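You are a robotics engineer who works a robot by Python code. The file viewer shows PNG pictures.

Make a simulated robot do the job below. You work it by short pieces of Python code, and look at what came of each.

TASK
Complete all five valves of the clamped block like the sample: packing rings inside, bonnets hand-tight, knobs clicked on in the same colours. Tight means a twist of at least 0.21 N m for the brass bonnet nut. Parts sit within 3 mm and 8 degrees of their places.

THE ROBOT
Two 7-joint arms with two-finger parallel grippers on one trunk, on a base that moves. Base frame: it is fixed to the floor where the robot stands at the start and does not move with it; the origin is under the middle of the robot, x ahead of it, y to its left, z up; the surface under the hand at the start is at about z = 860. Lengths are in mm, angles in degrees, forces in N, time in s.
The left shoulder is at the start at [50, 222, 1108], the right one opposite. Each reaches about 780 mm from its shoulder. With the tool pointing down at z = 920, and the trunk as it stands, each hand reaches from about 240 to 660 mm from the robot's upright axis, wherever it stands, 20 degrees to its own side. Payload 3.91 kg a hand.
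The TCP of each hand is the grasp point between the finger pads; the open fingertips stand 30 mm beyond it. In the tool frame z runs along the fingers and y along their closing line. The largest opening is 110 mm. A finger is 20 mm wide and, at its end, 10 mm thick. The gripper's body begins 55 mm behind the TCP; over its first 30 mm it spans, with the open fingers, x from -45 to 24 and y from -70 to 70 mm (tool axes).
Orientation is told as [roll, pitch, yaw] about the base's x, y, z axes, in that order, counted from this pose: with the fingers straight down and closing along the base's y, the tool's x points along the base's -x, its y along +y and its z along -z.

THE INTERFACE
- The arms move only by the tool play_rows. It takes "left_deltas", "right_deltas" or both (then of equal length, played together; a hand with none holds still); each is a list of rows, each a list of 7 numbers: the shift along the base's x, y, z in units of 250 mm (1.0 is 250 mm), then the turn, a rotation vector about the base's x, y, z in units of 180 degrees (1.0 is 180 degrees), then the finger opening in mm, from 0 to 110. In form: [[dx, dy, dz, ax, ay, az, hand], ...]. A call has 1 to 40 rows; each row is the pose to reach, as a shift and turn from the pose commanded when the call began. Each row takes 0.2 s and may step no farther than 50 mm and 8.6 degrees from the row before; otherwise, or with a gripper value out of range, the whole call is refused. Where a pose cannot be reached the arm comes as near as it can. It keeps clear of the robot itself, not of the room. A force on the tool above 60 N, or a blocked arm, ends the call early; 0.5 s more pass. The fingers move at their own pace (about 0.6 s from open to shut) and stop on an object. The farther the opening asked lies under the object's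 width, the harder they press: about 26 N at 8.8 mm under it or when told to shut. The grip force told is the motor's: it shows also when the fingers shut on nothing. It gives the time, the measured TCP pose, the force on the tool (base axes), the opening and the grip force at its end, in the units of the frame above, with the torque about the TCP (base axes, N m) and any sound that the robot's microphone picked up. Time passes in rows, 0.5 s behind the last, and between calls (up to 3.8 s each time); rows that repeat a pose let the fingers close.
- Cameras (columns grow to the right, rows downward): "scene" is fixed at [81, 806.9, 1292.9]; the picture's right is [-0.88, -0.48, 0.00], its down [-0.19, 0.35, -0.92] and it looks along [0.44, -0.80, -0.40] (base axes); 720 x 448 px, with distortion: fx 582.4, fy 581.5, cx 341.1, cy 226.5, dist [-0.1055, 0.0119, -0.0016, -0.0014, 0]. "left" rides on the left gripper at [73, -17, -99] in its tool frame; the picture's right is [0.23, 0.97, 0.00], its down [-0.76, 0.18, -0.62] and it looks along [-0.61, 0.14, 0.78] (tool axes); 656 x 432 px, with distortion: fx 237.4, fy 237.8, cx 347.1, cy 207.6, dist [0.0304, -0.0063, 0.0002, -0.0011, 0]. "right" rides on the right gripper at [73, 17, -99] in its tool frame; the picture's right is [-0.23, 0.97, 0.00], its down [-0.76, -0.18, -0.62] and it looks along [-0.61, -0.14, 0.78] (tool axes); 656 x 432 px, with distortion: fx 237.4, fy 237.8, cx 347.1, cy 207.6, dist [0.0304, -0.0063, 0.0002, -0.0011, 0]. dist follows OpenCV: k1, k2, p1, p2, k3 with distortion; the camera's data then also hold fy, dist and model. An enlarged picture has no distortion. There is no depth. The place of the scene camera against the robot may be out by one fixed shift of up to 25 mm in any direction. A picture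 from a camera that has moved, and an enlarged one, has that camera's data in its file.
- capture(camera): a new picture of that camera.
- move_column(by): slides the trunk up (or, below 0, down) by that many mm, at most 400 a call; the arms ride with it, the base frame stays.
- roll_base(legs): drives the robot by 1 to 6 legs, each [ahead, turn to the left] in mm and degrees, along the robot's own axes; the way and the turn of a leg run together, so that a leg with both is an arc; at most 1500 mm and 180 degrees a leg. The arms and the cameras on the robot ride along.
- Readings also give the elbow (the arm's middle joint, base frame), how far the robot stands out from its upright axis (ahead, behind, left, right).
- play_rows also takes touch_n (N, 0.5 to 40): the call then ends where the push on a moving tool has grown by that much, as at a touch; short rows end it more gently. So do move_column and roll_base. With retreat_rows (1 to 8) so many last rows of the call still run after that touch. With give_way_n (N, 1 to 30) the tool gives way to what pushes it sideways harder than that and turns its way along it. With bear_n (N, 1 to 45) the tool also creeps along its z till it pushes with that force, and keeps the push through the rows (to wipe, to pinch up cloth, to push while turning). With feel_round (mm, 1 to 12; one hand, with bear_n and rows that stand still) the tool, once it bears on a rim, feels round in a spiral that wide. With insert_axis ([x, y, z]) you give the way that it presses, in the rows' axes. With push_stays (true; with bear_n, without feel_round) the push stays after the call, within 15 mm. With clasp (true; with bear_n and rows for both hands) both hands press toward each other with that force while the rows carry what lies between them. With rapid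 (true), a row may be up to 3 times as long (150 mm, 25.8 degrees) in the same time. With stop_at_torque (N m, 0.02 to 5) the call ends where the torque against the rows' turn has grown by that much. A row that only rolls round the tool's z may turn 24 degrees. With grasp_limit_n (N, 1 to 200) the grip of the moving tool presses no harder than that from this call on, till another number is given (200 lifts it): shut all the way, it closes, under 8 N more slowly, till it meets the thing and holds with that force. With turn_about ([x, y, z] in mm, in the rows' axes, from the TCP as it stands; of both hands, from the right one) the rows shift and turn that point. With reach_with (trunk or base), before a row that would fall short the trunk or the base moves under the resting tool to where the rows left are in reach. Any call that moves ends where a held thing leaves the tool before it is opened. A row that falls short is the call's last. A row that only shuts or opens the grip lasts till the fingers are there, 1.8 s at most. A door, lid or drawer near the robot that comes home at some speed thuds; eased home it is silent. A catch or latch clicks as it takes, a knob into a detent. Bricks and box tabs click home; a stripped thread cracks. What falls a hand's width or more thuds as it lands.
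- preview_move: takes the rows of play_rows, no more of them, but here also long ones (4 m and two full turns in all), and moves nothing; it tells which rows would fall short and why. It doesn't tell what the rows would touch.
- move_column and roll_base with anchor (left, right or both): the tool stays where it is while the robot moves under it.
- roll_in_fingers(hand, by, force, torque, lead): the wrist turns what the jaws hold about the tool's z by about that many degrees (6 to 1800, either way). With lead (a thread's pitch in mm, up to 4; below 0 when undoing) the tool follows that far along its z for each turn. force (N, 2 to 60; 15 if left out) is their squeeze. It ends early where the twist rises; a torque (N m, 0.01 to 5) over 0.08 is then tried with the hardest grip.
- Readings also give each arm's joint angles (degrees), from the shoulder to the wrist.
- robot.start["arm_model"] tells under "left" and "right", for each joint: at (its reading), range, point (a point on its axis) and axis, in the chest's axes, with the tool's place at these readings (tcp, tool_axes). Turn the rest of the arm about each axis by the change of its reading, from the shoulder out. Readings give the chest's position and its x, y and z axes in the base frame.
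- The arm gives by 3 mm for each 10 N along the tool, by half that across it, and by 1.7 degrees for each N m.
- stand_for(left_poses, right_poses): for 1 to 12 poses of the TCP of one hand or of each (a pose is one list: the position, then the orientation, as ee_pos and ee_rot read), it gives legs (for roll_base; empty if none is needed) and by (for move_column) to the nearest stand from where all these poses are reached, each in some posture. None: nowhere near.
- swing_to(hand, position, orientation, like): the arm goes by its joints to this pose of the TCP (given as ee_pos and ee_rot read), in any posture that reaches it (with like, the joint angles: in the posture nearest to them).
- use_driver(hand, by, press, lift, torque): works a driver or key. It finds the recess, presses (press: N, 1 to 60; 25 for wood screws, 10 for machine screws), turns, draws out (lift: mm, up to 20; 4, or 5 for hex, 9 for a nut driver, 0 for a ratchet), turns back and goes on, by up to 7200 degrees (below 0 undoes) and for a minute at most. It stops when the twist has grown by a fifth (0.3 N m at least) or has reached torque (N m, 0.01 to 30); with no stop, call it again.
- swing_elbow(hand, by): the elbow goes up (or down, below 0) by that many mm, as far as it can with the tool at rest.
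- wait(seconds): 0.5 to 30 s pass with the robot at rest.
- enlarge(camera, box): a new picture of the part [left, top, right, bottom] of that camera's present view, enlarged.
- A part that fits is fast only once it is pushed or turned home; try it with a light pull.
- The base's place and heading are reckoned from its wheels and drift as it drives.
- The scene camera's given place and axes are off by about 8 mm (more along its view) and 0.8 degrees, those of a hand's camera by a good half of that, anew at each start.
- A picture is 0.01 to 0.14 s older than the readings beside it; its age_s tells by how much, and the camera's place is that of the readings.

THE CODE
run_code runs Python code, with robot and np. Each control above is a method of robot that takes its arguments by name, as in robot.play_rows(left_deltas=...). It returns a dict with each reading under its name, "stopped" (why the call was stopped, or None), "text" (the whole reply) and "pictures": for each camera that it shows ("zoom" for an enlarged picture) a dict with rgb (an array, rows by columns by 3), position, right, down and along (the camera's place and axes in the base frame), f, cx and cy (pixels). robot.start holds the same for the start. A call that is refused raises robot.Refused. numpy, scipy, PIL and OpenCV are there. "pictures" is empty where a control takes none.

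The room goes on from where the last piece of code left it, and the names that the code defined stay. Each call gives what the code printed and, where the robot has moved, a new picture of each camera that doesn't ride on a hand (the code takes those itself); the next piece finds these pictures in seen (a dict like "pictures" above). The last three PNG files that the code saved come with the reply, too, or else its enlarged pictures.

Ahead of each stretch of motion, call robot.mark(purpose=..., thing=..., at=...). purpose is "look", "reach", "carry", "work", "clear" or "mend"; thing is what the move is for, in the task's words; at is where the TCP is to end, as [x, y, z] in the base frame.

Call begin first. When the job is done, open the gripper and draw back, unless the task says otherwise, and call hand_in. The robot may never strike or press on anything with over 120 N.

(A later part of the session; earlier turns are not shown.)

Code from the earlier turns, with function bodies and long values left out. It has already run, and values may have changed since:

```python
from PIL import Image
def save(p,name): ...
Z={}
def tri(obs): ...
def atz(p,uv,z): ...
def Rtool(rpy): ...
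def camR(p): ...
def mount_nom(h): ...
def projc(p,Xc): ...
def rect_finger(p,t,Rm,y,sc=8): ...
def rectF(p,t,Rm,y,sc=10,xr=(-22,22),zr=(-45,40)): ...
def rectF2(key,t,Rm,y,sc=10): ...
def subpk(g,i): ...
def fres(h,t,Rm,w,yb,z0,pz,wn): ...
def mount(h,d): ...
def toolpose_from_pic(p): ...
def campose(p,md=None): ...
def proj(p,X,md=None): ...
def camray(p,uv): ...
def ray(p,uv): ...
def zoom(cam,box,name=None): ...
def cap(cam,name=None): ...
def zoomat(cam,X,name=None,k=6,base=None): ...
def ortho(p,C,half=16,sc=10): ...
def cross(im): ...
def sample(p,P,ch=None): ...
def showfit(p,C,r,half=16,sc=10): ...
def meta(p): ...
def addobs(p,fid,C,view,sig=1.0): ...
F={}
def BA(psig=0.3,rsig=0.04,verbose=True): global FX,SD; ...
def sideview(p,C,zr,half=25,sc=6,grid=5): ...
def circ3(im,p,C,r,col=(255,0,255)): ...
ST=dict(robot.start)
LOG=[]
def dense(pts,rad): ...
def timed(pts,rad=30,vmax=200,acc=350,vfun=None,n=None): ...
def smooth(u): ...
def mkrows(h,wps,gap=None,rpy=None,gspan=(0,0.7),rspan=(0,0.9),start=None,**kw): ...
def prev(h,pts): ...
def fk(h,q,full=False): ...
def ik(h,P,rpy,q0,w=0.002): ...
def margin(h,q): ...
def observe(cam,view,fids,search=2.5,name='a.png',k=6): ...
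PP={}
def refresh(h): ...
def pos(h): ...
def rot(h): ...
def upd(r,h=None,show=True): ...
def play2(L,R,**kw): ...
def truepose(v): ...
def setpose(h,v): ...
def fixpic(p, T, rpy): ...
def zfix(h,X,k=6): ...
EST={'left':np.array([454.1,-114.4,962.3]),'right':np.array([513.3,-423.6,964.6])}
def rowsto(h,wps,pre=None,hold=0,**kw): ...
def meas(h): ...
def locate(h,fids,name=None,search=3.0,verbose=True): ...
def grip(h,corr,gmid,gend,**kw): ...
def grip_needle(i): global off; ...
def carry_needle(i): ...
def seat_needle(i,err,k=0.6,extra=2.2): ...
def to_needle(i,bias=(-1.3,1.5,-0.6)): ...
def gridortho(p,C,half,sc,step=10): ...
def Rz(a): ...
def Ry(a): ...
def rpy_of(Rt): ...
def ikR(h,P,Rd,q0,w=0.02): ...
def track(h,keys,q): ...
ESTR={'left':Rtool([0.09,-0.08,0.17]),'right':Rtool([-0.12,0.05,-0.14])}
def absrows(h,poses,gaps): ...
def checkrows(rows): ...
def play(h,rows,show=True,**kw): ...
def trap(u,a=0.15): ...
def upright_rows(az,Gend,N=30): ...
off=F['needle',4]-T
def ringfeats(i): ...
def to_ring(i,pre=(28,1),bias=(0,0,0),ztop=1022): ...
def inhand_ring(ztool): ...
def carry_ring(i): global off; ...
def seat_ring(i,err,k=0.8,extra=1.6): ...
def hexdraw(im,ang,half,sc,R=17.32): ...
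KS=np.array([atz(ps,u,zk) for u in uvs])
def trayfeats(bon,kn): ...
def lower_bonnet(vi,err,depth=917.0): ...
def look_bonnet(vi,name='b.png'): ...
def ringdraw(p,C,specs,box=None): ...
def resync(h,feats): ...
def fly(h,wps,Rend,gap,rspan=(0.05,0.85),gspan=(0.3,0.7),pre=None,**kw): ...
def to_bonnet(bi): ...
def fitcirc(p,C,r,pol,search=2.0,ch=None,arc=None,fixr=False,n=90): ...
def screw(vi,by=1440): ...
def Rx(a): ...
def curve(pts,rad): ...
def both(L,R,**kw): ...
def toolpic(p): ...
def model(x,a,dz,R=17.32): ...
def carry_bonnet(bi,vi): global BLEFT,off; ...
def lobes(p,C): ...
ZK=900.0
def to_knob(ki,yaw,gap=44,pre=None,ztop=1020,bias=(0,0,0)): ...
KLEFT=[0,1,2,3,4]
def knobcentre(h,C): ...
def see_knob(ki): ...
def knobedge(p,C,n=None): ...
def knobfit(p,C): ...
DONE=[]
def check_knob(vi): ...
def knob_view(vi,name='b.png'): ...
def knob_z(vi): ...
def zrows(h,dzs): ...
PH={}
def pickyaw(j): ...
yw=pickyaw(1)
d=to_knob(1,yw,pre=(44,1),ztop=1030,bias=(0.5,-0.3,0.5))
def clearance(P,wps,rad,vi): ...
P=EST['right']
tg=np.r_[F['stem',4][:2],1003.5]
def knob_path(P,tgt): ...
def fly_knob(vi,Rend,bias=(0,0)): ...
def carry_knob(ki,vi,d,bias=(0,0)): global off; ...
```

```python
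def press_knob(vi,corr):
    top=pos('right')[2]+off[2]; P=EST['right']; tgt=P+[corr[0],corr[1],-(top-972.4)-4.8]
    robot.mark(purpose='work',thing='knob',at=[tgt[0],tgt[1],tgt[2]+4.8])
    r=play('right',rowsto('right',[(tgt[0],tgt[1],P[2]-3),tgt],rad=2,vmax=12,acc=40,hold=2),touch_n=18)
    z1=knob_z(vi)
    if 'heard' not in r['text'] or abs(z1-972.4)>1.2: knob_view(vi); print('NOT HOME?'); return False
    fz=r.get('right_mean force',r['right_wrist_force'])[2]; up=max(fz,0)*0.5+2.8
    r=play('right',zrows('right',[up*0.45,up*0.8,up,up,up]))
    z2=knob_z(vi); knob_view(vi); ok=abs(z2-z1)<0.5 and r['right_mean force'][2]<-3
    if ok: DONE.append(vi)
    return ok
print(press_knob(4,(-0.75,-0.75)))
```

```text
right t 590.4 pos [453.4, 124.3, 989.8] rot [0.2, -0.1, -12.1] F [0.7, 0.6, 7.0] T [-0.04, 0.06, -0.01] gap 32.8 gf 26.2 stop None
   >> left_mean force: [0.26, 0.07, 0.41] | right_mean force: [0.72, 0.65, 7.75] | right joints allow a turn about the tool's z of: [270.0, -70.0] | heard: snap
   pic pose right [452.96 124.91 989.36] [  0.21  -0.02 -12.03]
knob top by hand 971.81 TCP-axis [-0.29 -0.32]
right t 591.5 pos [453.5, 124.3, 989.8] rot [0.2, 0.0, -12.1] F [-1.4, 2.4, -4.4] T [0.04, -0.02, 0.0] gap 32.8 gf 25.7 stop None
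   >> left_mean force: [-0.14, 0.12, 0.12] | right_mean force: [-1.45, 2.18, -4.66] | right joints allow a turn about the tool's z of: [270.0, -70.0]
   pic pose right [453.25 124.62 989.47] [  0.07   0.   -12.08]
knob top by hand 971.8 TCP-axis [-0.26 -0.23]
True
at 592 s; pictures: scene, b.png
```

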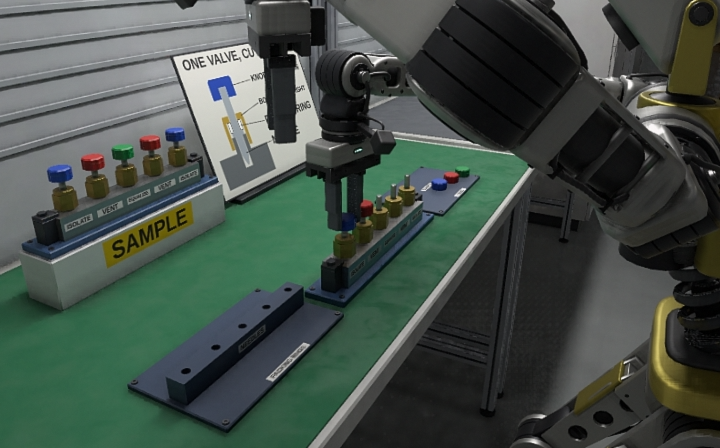

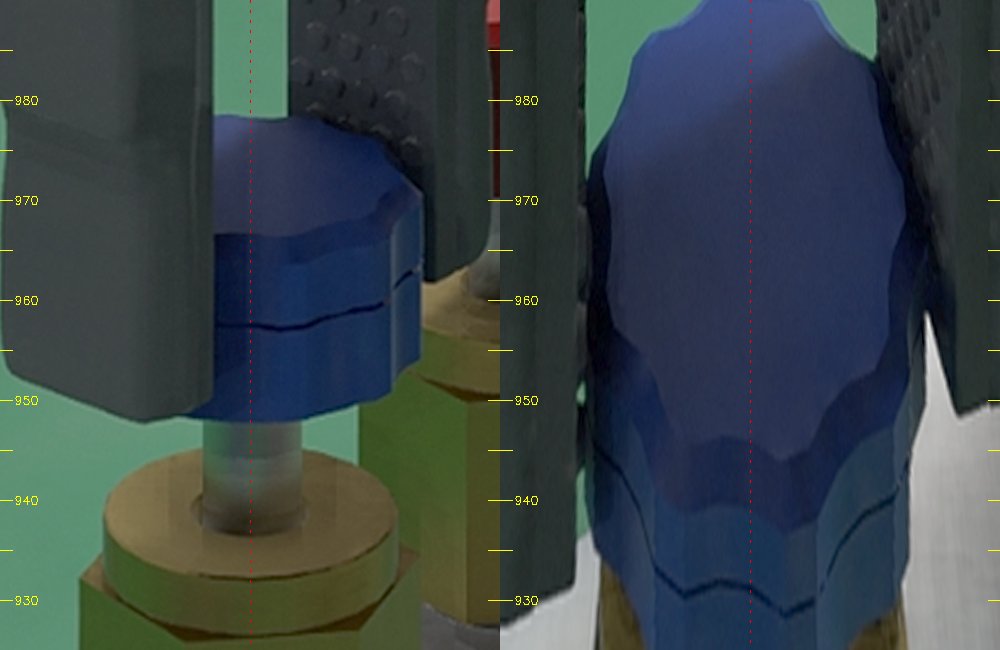

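```python
def see_knob(ki):
    T=locate('right',[('knob',j) for j in KLEFT]); p,C2,r=knobcentre('right',F['knob',ki])
    print('knob rel',C2-T,round(r,2),ST['right_joint angles']); Image.fromarray(showfit(p,C2,r,half=35,sc=8)).save('a.png')
    return C2-T
d=to_knob(4,-7,gap=42,pre=(44,1),ztop=1032,bias=(0,-0.5,0))
assert np.abs(d[:2]).max()<3
err=carry_knob(4,2,d,bias=(0,-0.5))
```

```text
right t 597.5 pos [446.2, -442.1, 899.0] rot [0.0, -0.1, -7.4] F [0.7, -0.5, -0.2] T [-0.03, -0.06, 0.02] gap 42.8 gf 0.1 stop None
   >> right joints allow a turn about the tool's z of: [330.0, -10.0]
   pic pose right [ 446.77 -441.38  899.77] [ 0.02 -0.06 -7.28]
   skip ('knob', 3) 14.66 0
   located right [ 445.56 -441.31  898.44] [-0.01 -0.08 -7.3 ] n 2 maxres 0.9 | minus aim [-0.28 -0.74 -1.56] | minus meas [-0.42  0.03 -0.44]
knob rel [  0.18   1.26 -14.23] 14.41 [87.9, 71.5, -89.9, 86.7, -90.6, 87.9, -157.6]
right t 598.3 pos [446.1, -439.8, 900.5] rot [0.0, -0.1, -7.4] F [0.6, 0.3, 0.2] T [0.0, 0.01, -0.01] gap 33.0 gf 26.5 stop None
   >> right joints allow a turn about the tool's z of: [330.0, -10.0]
   pic pose right [ 447.24 -440.71  900.06] [ 0.04 -0.06 -7.33]
knob rel [ -0.18  -0.02 -15.18] 14.389338193653787
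clearance [None, 20.6, 4.3, None, None]
right t 604.0 pos [453.0, 4.7, 1002.4] rot [0.0, -0.1, -7.4] F [-0.5, 0.4, 0.4] T [0.01, 0.01, -0.03] gap 33.0 gf 26.0 stop None
   >> right joints allow a turn about the tool's z of: [280.0, -70.0]
   pic pose right [ 453.27    4.19 1003.19] [-0.07 -0.05 -7.42]
   skip ('knob', 2) 0.0 0
   skip ('knob', 3) 0.0 0
   located right [ 453.05    5.13 1001.74] [-0.03 -0.08 -7.36] n 2 maxres 1.5 | minus aim [-0.15  0.01 -0.44] | minus meas [ 0.42  0.29 -0.55]
knob seen [ -0.17  -0.03 -15.18] 14.4 minus stem [-0.13 -0.5 ]
at 604 s; pictures: scene, a.png, b.png
```

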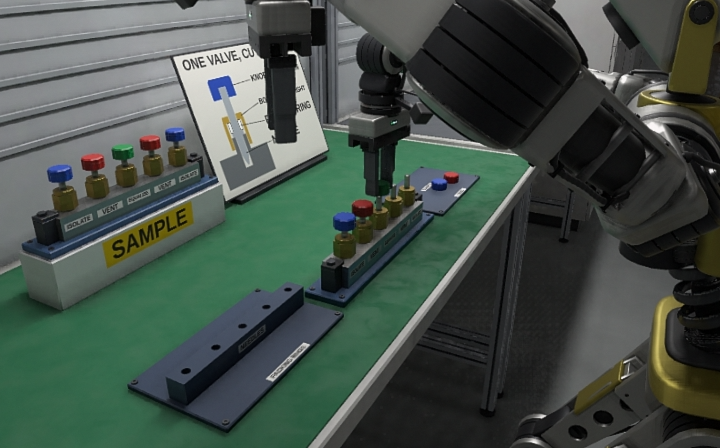

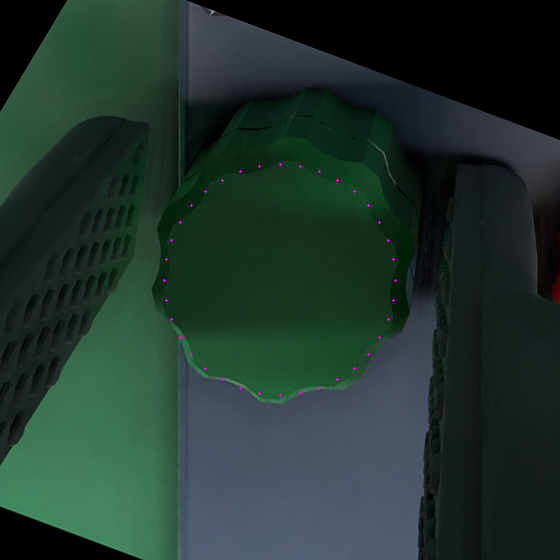

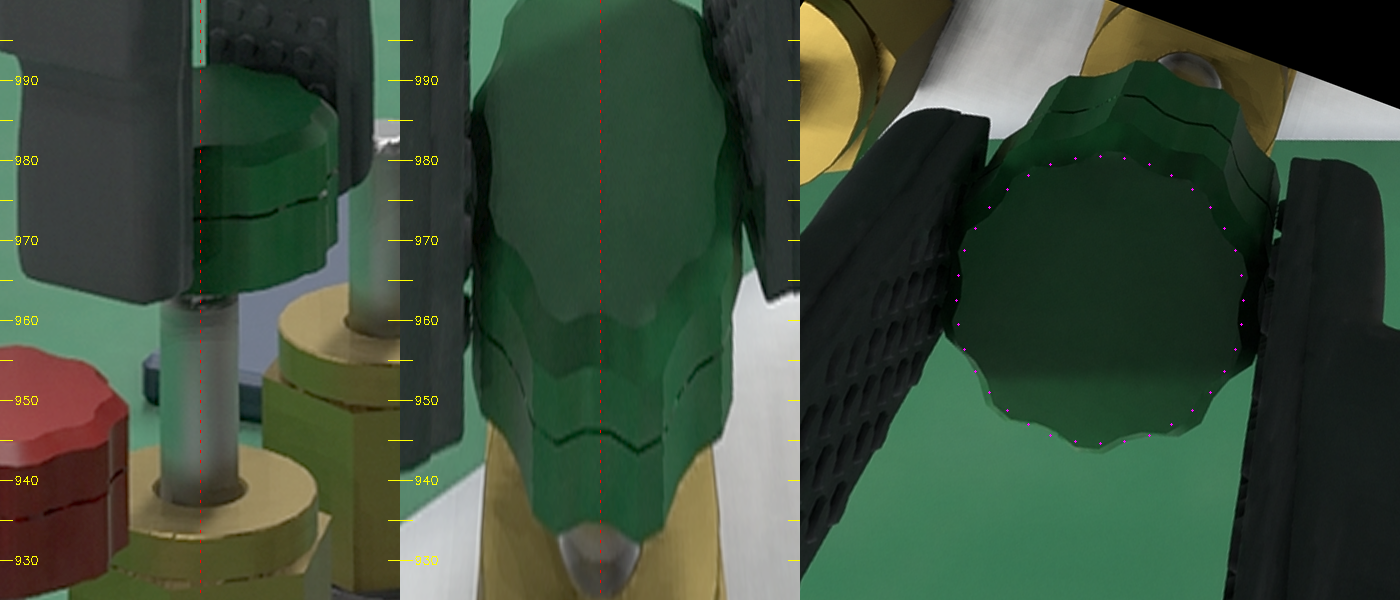

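```python
print(press_knob(2,(0.35,0.6)))
```

```text
right t 606.6 pos [453.0, 4.8, 988.1] rot [0.1, -0.1, -7.3] F [-2.4, 1.4, 8.6] T [-0.04, 0.09, -0.02] gap 33.0 gf 26.1 stop None
   >> left_mean force: [-0.46, 0.16, -0.03] | right_mean force: [-0.9, 1.91, 8.73] | right joints allow a turn about the tool's z of: [300.0, -70.0] | heard: snap
   pic pose right [453.03   4.84 988.18] [ 0.06 -0.15 -7.3 ]
knob top by hand 972.15 TCP-axis [ 0.04 -0.08]
right t 607.7 pos [453.1, 4.8, 988.1] rot [0.0, 0.0, -7.3] F [-1.3, 2.5, -5.5] T [0.04, -0.03, -0.01] gap 33.0 gf 25.9 stop None
   >> left_mean force: [0.12, 0.1, 0.25] | right_mean force: [-1.18, 2.69, -4.98] | right joints allow a turn about the tool's z of: [300.0, -70.0]
   pic pose right [453.02   4.88 988.15] [ 0.   -0.04 -7.28]
knob top by hand 972.09 TCP-axis [ 0.14 -0.09]
True
at 608 s; pictures: scene, b.png
```

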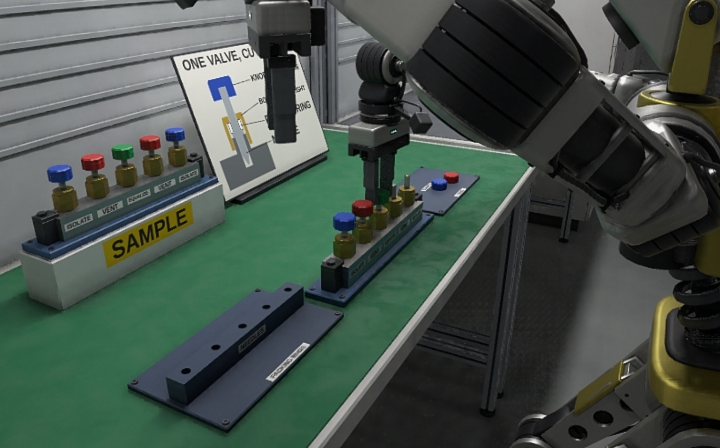

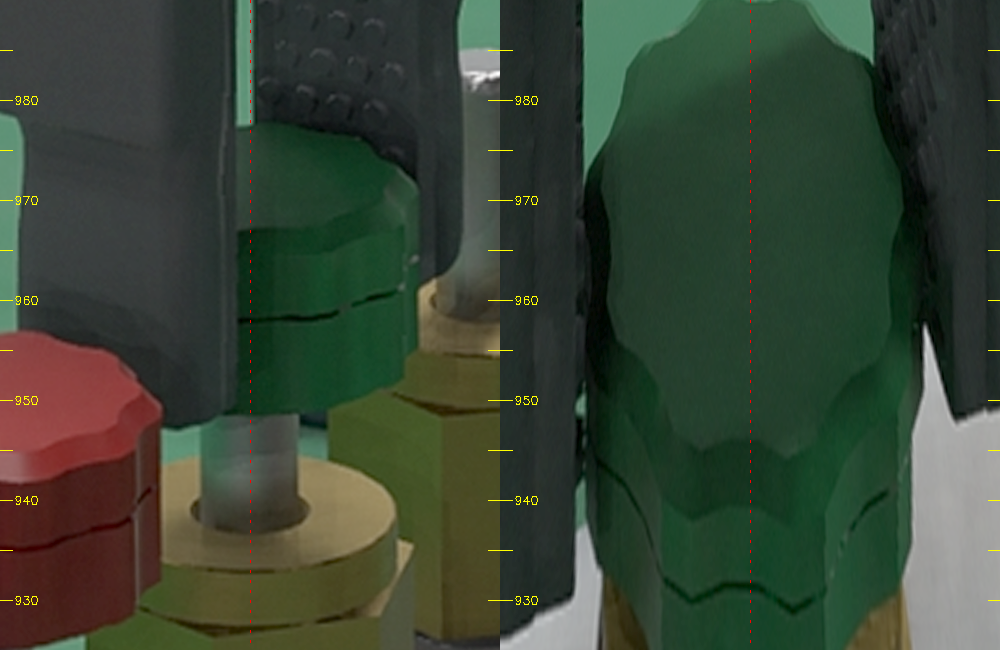

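```python
d=to_knob(3,-7,gap=43,pre=(44,1),ztop=1032,bias=(0,0,0.5))
assert np.abs(d[:2]).max()<3
err=carry_knob(3,1,d,bias=(0,0))
```

```text
right t 612.8 pos [455.8, -389.1, 899.9] rot [0.0, 0.0, -7.3] F [-0.4, -0.7, -1.2] T [0.03, -0.02, 0.03] gap 43.8 gf 0.0 stop None
   >> right joints allow a turn about the tool's z of: [320.0, -20.0]
   pic pose right [ 456.54 -387.53  899.61] [ 0.03 -0.09 -7.24]
   located right [ 455.45 -386.96  899.21] [ 0.01 -0.04 -7.25] n 2 maxres 1.0 | minus aim [-0.25  0.82 -1.29] | minus meas [-0.22  0.95 -0.04]
knob rel [  0.12  -0.8  -15.  ] 14.37 [84.0, 66.8, -84.9, 91.1, -92.4, 89.7, -148.5]
right t 613.8 pos [455.8, -389.3, 899.9] rot [0.0, -0.1, -7.3] F [0.4, 0.0, -0.1] T [0.02, 0.0, -0.01] gap 32.9 gf 25.9 stop None
   >> right joints allow a turn about the tool's z of: [320.0, -20.0]
   pic pose right [ 456.46 -387.73  899.62] [ 0.04 -0.11 -7.24]
knob rel [  0.36  -0.05 -14.93] 14.376924446035048
clearance [20.5, 4.0, None, None, None]
right t 618.7 pos [454.7, -55.2, 1003.3] rot [0.0, 0.0, -7.4] F [-0.1, -0.5, -0.2] T [0.0, 0.02, -0.01] gap 32.9 gf 25.5 stop None
   >> right joints allow a turn about the tool's z of: [280.0, -60.0]
   pic pose right [ 453.93  -54.   1001.4 ] [-0.07  0.01 -7.26]
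   located right [ 453.81  -54.42 1002.14] [-0.08 -0.01 -7.3 ] n 2 maxres 0.4 | minus aim [ 1.2  -0.11  0.21] | minus meas [-0.   -0.22  0.29]
knob seen [  0.35  -0.08 -14.93] 14.38 minus stem [ 1.19 -0.14]
at 619 s; pictures: scene, a.png, b.png
```

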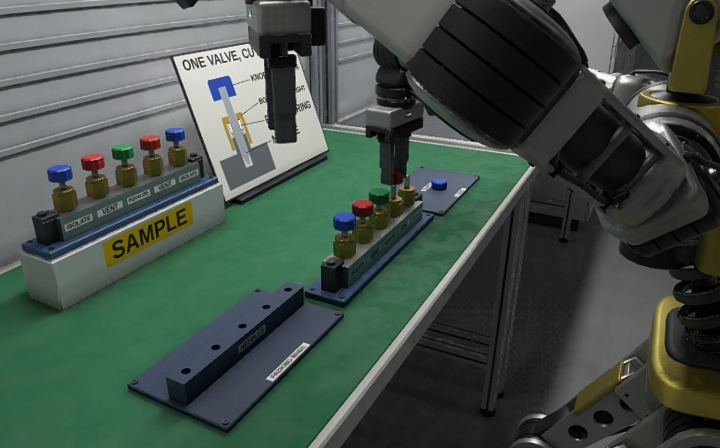

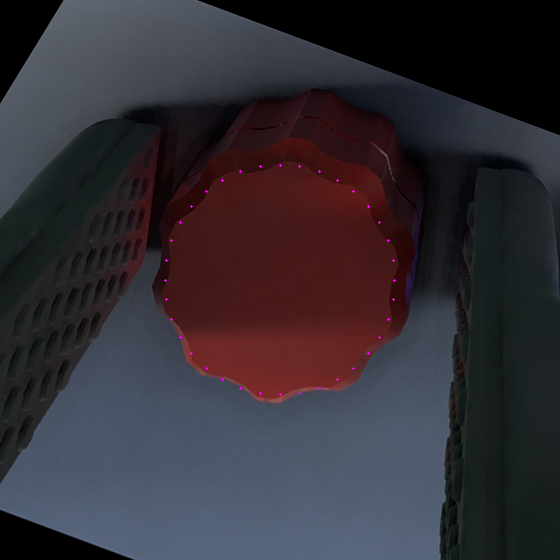

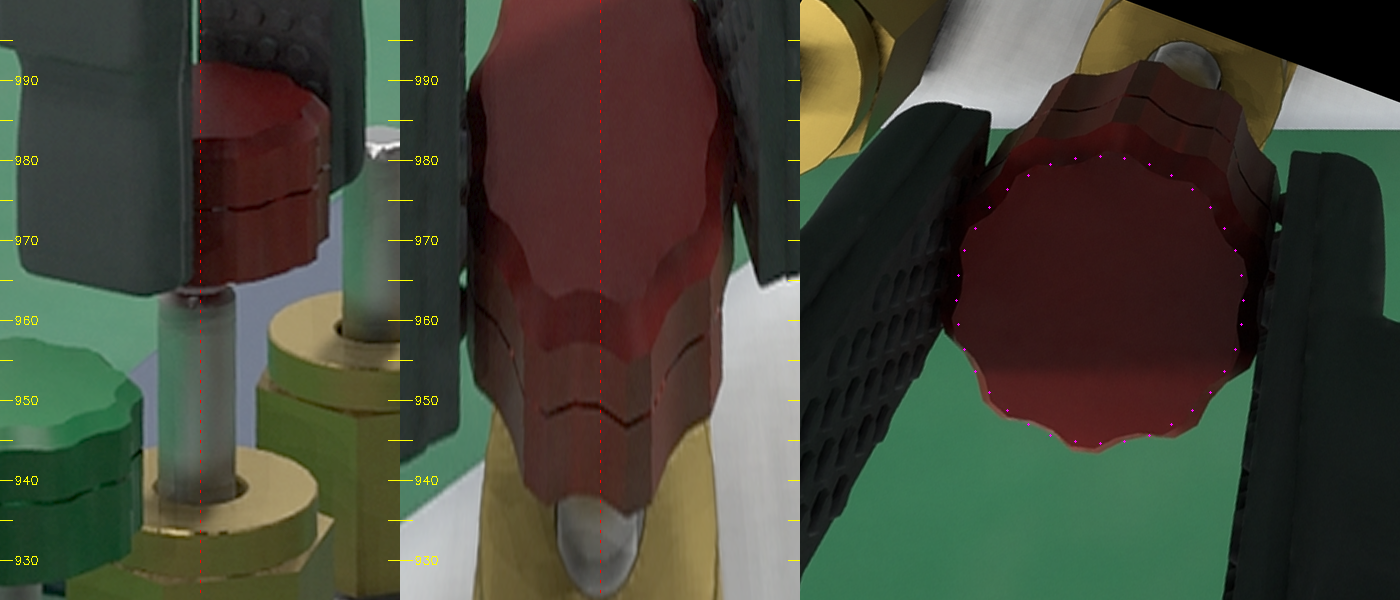

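```python
print(press_knob(1,(-0.6,0.55)))
```

```text
right t 621.3 pos [454.5, -54.5, 987.9] rot [0.0, -0.2, -7.4] F [1.9, 0.0, 8.2] T [-0.1, 0.06, 0.01] gap 32.9 gf 26.3 stop None
   >> left_mean force: [0.07, 0.26, -0.31] | right_mean force: [1.84, 0.59, 8.74] | right joints allow a turn about the tool's z of: [280.0, -60.0] | heard: snap
   pic pose right [453.35 -53.8  988.33] [-0.01 -0.18 -7.31]
knob top by hand 972.48 TCP-axis [0.17 0.34]
right t 622.4 pos [454.6, -54.5, 987.9] rot [0.0, 0.0, -7.3] F [-0.6, 1.2, -5.9] T [-0.01, -0.02, -0.04] gap 32.9 gf 26.1 stop None
   >> left_mean force: [0.01, -0.54, -0.26] | right_mean force: [-0.41, 0.34, -5.39] | right joints allow a turn about the tool's z of: [280.0, -60.0]
   pic pose right [452.89 -54.82 989.1 ] [ 0.02 -0.   -7.23]
knob top by hand 972.88 TCP-axis [0.04 0.5 ]
True
at 622 s; pictures: scene, b.png
```

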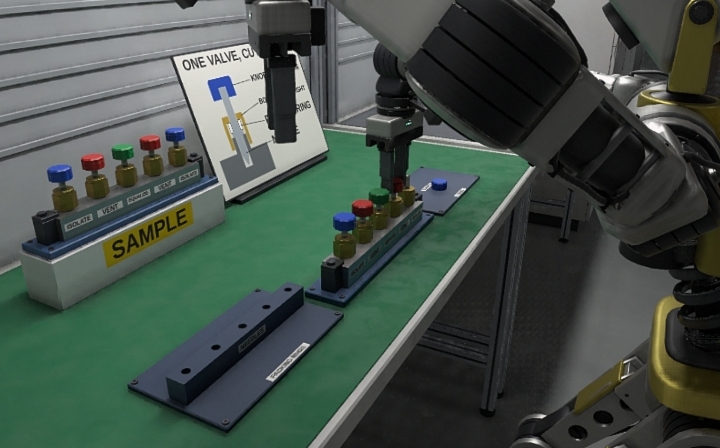

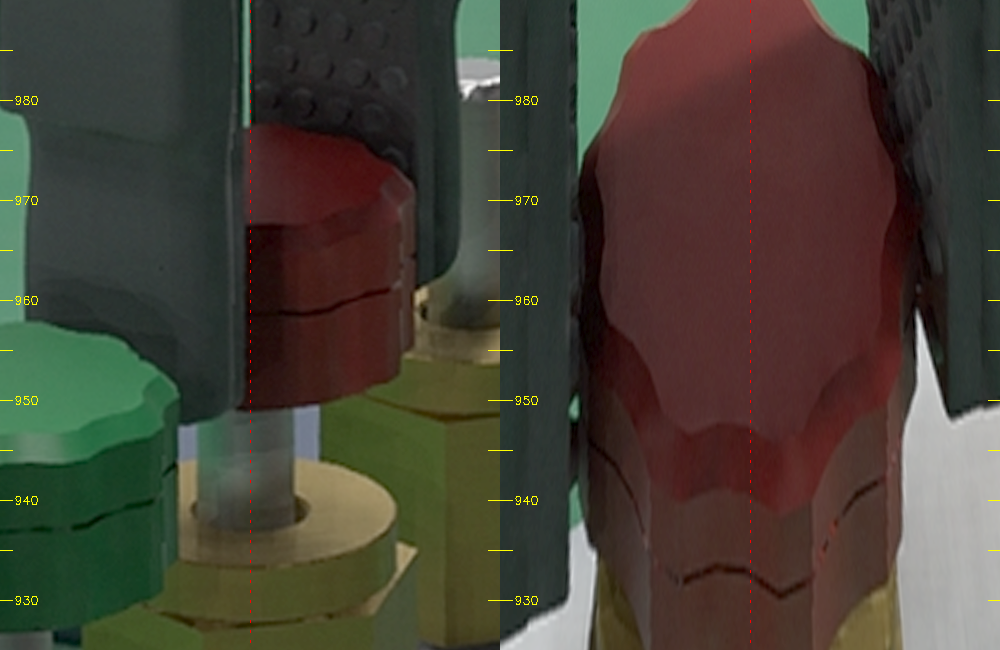

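```python
for j,o in ((1,(0.3,0.3)),(2,(0,0)),(3,(0.1,0.4)),(4,(-0.3,-0.1))): F['knob',10+j]=np.r_[F['boss',j][:2]+o,972.3]
d=to_knob(2,-10,gap=44,pre=(44,1),ztop=1032,bias=(0,-0.4,0.5))
assert np.abs(d[:2]).max()<3
KLEFT+= [11,12,13]
err=carry_knob(2,0,d,bias=(-0.7,0))
```

```text
right t 627.1 pos [463.9, -333.0, 901.7] rot [0.3, 0.0, -10.3] F [0.4, 0.0, 0.0] T [0.0, -0.01, -0.01] gap 43.9 gf 0.0 stop None
   >> right joints allow a turn about the tool's z of: [310.0, -30.0]
   pic pose right [ 463.73 -332.89  901.79] [  0.32   0.02 -10.36]
   located right [ 463.43 -332.38  901.27] [  0.31   0.01 -10.33] n 1 maxres 0.1 | minus aim [-0.24 -0.73  0.77] | minus meas [0.12 0.17 0.03]
knob rel [  0.21   1.12 -17.06] 14.47 [86.6, 61.0, -88.1, 93.7, -91.5, 88.9, -137.0]
right t 628.1 pos [463.6, -332.6, 901.4] rot [0.2, 0.0, -10.3] F [0.3, -0.8, -0.2] T [0.0, -0.02, 0.01] gap 32.8 gf 26.6 stop None
   >> right joints allow a turn about the tool's z of: [310.0, -30.0]
   pic pose right [ 463.42 -332.53  901.49] [  0.3    0.02 -10.36]
knob rel [  0.24  -0.06 -16.73] 14.526634788704099
clearance [5.8, None, None, None, None]
right t 631.7 pos [452.5, -115.2, 1005.2] rot [0.3, -0.1, -10.3] F [-0.2, 0.0, 0.1] T [0.05, 0.02, 0.0] gap 32.8 gf 26.2 stop None
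   >> right joints allow a turn about the tool's z of: [280.0, -60.0]
   pic pose right [ 452.98 -115.78 1004.62] [  0.27   0.   -10.27]
   skip ('knob', 11) 0.0 0
   located right [ 451.   -115.79 1003.93] [  0.53  -0.03 -10.8 ] n 2 maxres 1.3 | minus aim [-0.98 -1.58  0.2 ] | minus meas [-1.24 -0.7  -0.48]
knob seen [  0.2    0.03 -16.73] 14.48 minus stem [-1.72 -1.48]
at 632 s; pictures: scene, a.png, b.png
```

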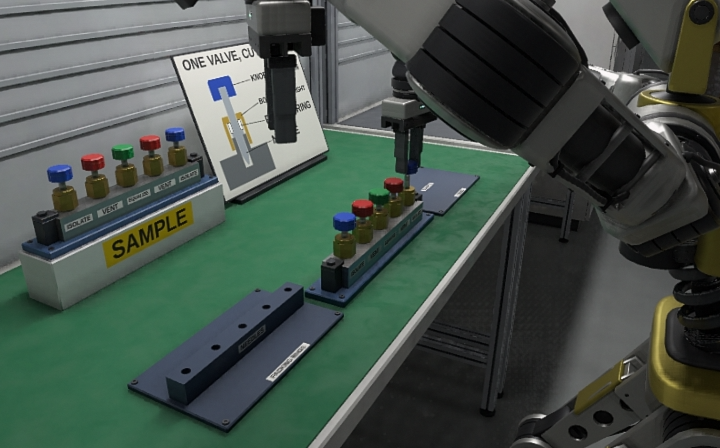

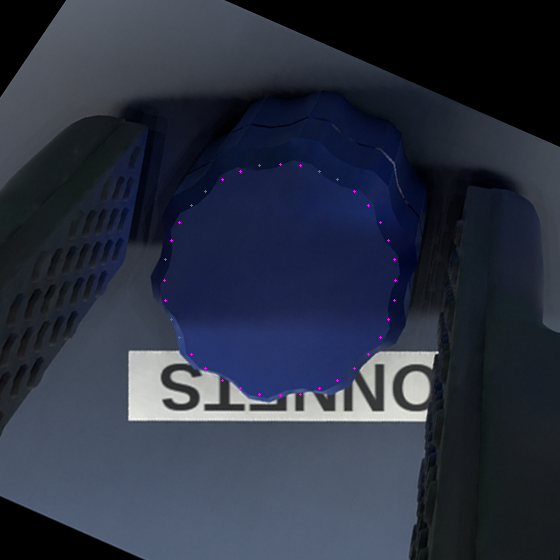

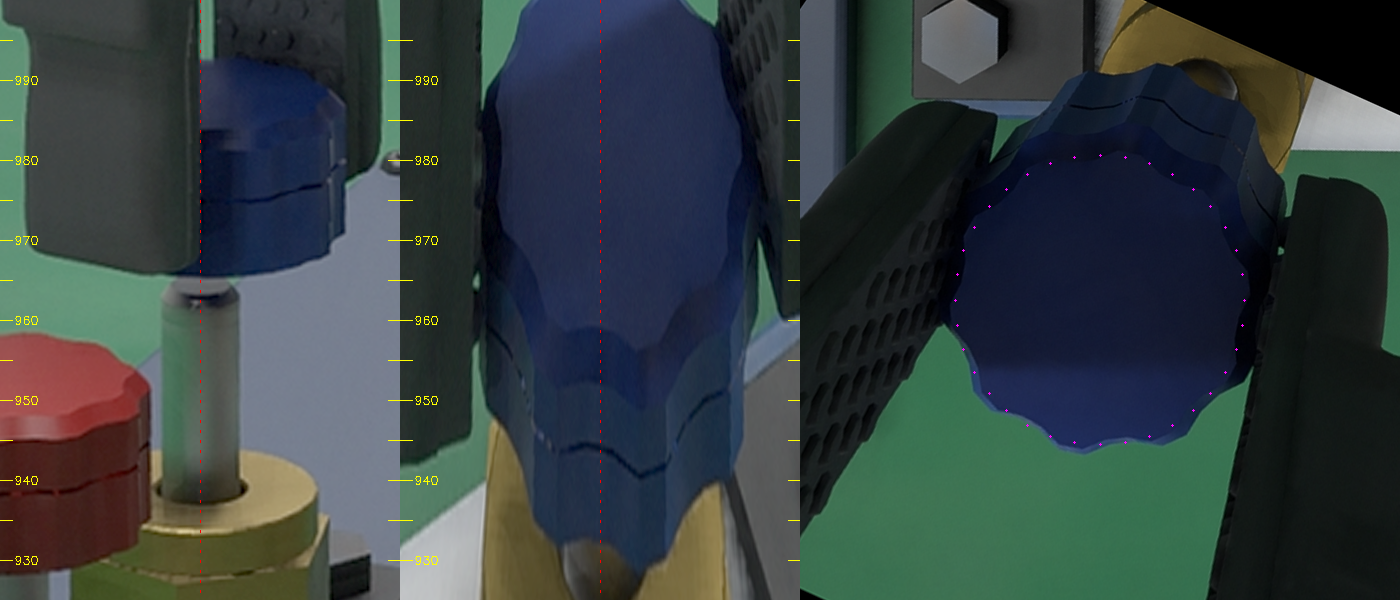

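```python
KLEFT=[]; PP['right']=(meas('right'),PP['right'][1],PP['right'][2])
print(press_knob(0,(1.0,1.3)))
```

```text
right t 634.3 pos [453.9, -115.0, 988.8] rot [0.2, -0.1, -10.4] F [-2.3, -5.4, 11.1] T [-0.1, 0.11, 0.01] gap 32.8 gf 26.5 stop None
   >> left_mean force: [-0.14, -0.33, -0.14] | right_mean force: [-1.92, -5.17, 10.39] | right joints allow a turn about the tool's z of: [280.0, -60.0] | heard: snap
   pic pose right [ 453.95 -114.85  988.04] [  0.18   0.01 -10.45]
knob top by hand 972.06 TCP-axis [ 2.82 -0.14]
right t 635.4 pos [454.0, -115.0, 988.8] rot [0.1, 0.1, -10.3] F [-0.7, -4.8, -6.8] T [0.04, -0.11, 0.0] gap 32.8 gf 25.7 stop None
   >> left_mean force: [0.2, 0.17, 0.14] | right_mean force: [-0.61, -4.31, -5.84] | right joints allow a turn about the tool's z of: [280.0, -60.0]
   pic pose right [ 454.02 -114.88  988.8 ] [  0.16   0.12 -10.31]
knob top by hand 972.91 TCP-axis [ 2.85 -0.13]
False
at 635 s; pictures: scene, b.png
```

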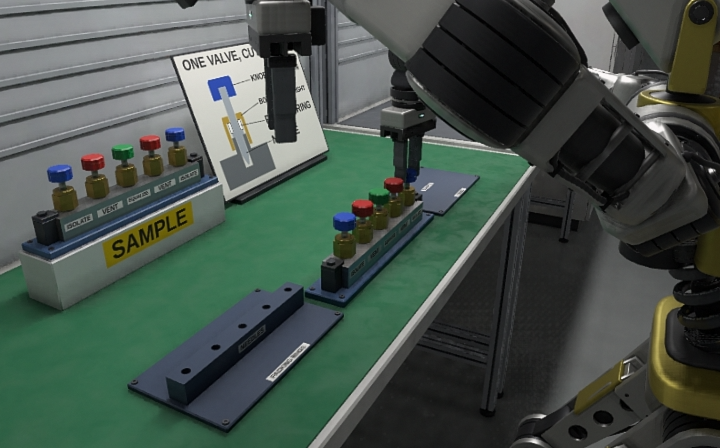

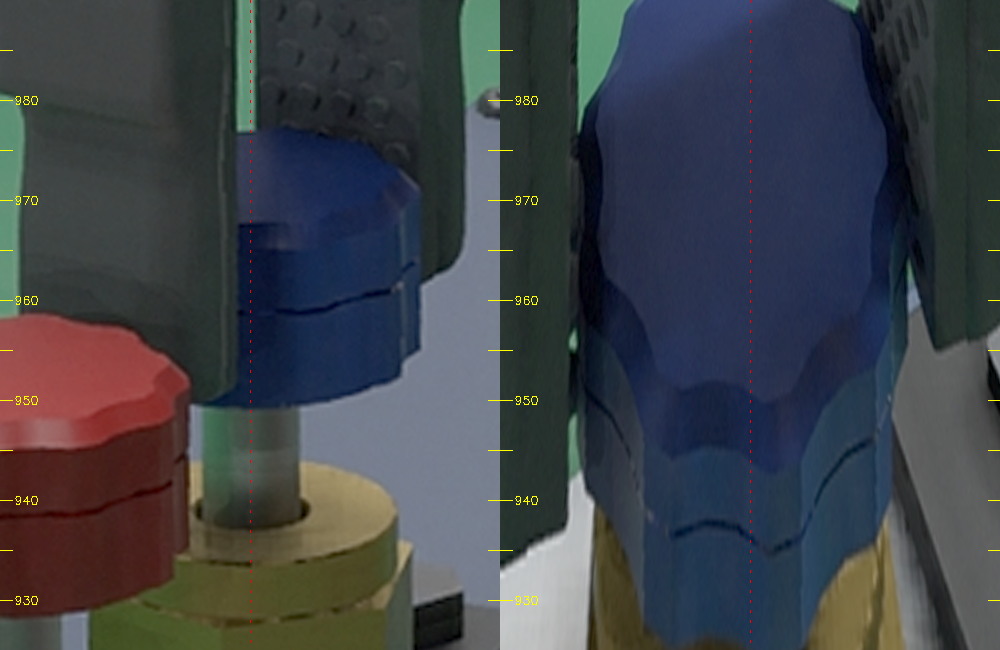

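```python
DONE.append(0); P=EST['right']
robot.mark(purpose='clear',thing='knob',at=[410,-230,1120])
r=play('right',rowsto('right',[(P[0],P[1],1055),(410,-230,1120)],pre=(50,1),rad=[(38,50)],vmax=160))
ims=[]
for j in range(5):
    p=zoomat('scene',F['boss',j]+[0,0,20]); ims.append(sideview(p,F['boss',j],(898,985),half=20,sc=7))
p=zoomat('scene',KS[2]-[0,0,30]); ims.append(sideview(p,KS[2],(978,1065),half=20,sc=7))
Image.fromarray(np.hstack(ims)).save('a.png')
p=zoom('scene',[300,160,470,290],'b.png'); save(PP['right'][2],'c.png')
```

```text
right t 638.8 pos [411.3, -231.6, 1120.9] rot [0.3, 0.0, -10.3] F [0.2, -0.2, -0.9] T [0.02, -0.01, -0.03] gap 49.7 gf 0.0 stop None
   >> right joints allow a turn about the tool's z of: [310.0, -50.0]
   pic pose right [ 411.62 -230.89 1119.88] [  0.32   0.02 -10.35]
at 639 s; pictures: scene, a.png, b.png, c.png
```

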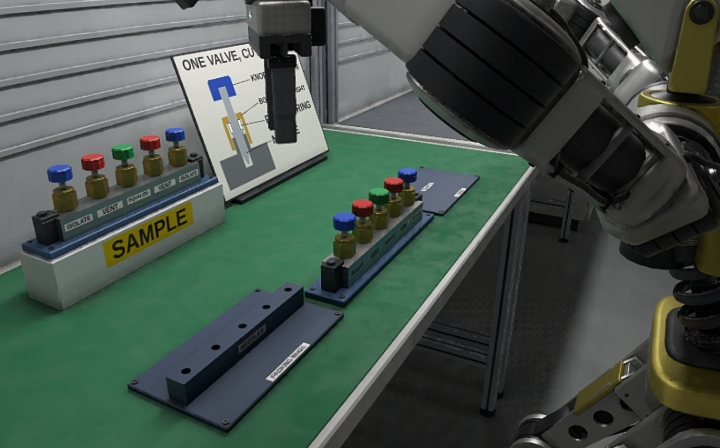

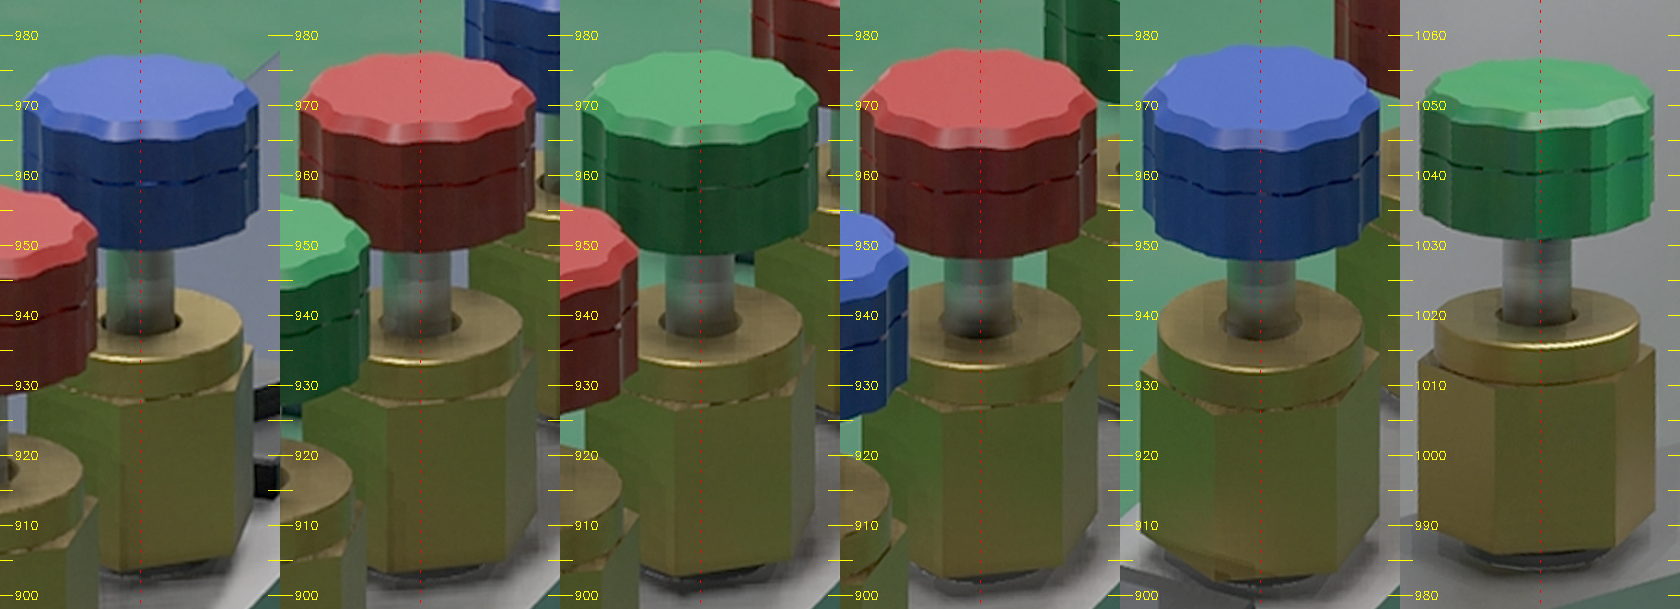

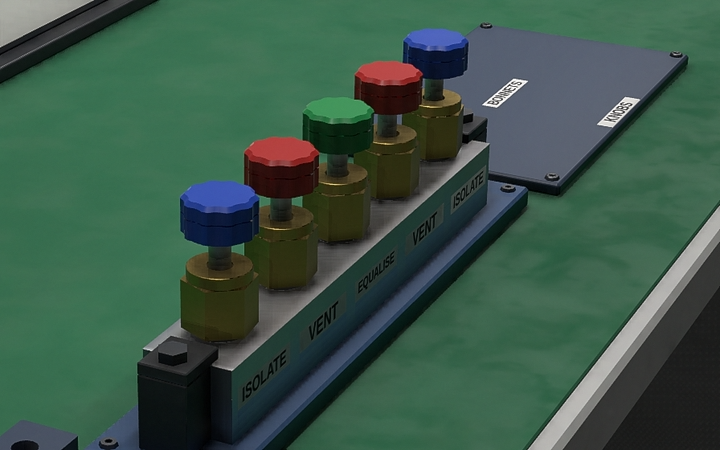

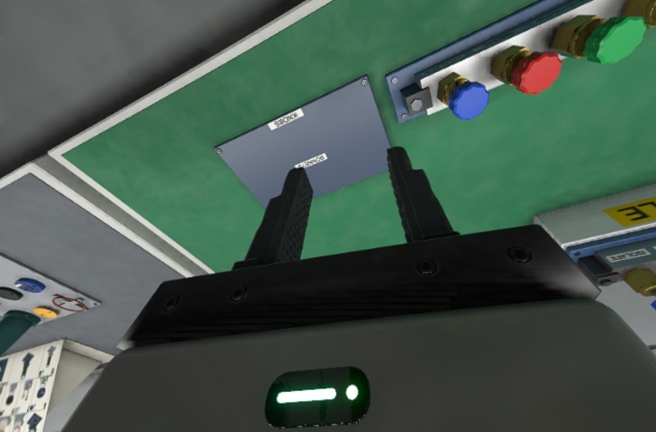

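```python
print('near bolt top',tri([(Z['L_block.png'],(584,302)),(Z['S_block.png'],(179,312))]))
print('far bolt top',tri([(Z['R_block.png'],(45,305)),(Z['S_knobs'],(227,272))]))
print([ (l['time_s'],[x for x in l['text'].split('\n') if 'heard' in x]) for l in LOG if 'heard' in l.get('text','')])
print(ST['left_finger_gap'],ST['right_finger_gap'],ST['left_ee_pos'],ST['right_ee_pos'])
Image.fromarray(np.asarray(cap('left')['rgb'])).save('a.png')
```

```text
near bolt top (array([452.96, 167.79, 916.72]), [0.3, 0.3])
far bolt top (array([ 453.58, -157.78,  916.43]), [0.1, 0.1])
[(574.6, ['heard: snap']), (590.4, ['heard: snap']), (606.6, ['heard: snap']), (621.3, ['heard: snap']), (634.3, ['heard: snap'])]
45.5 49.7 [410.4, 339.2, 1180.3] [411.3, -231.6, 1120.9]
at 639 s; pictures: a.png
```

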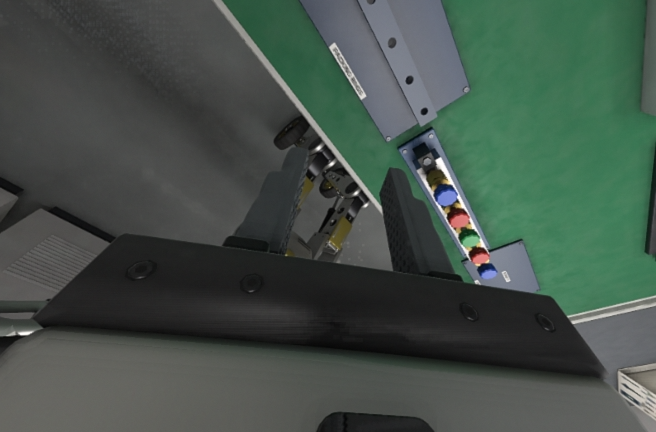

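Request:
hand_in()

```text
Handed in.
```

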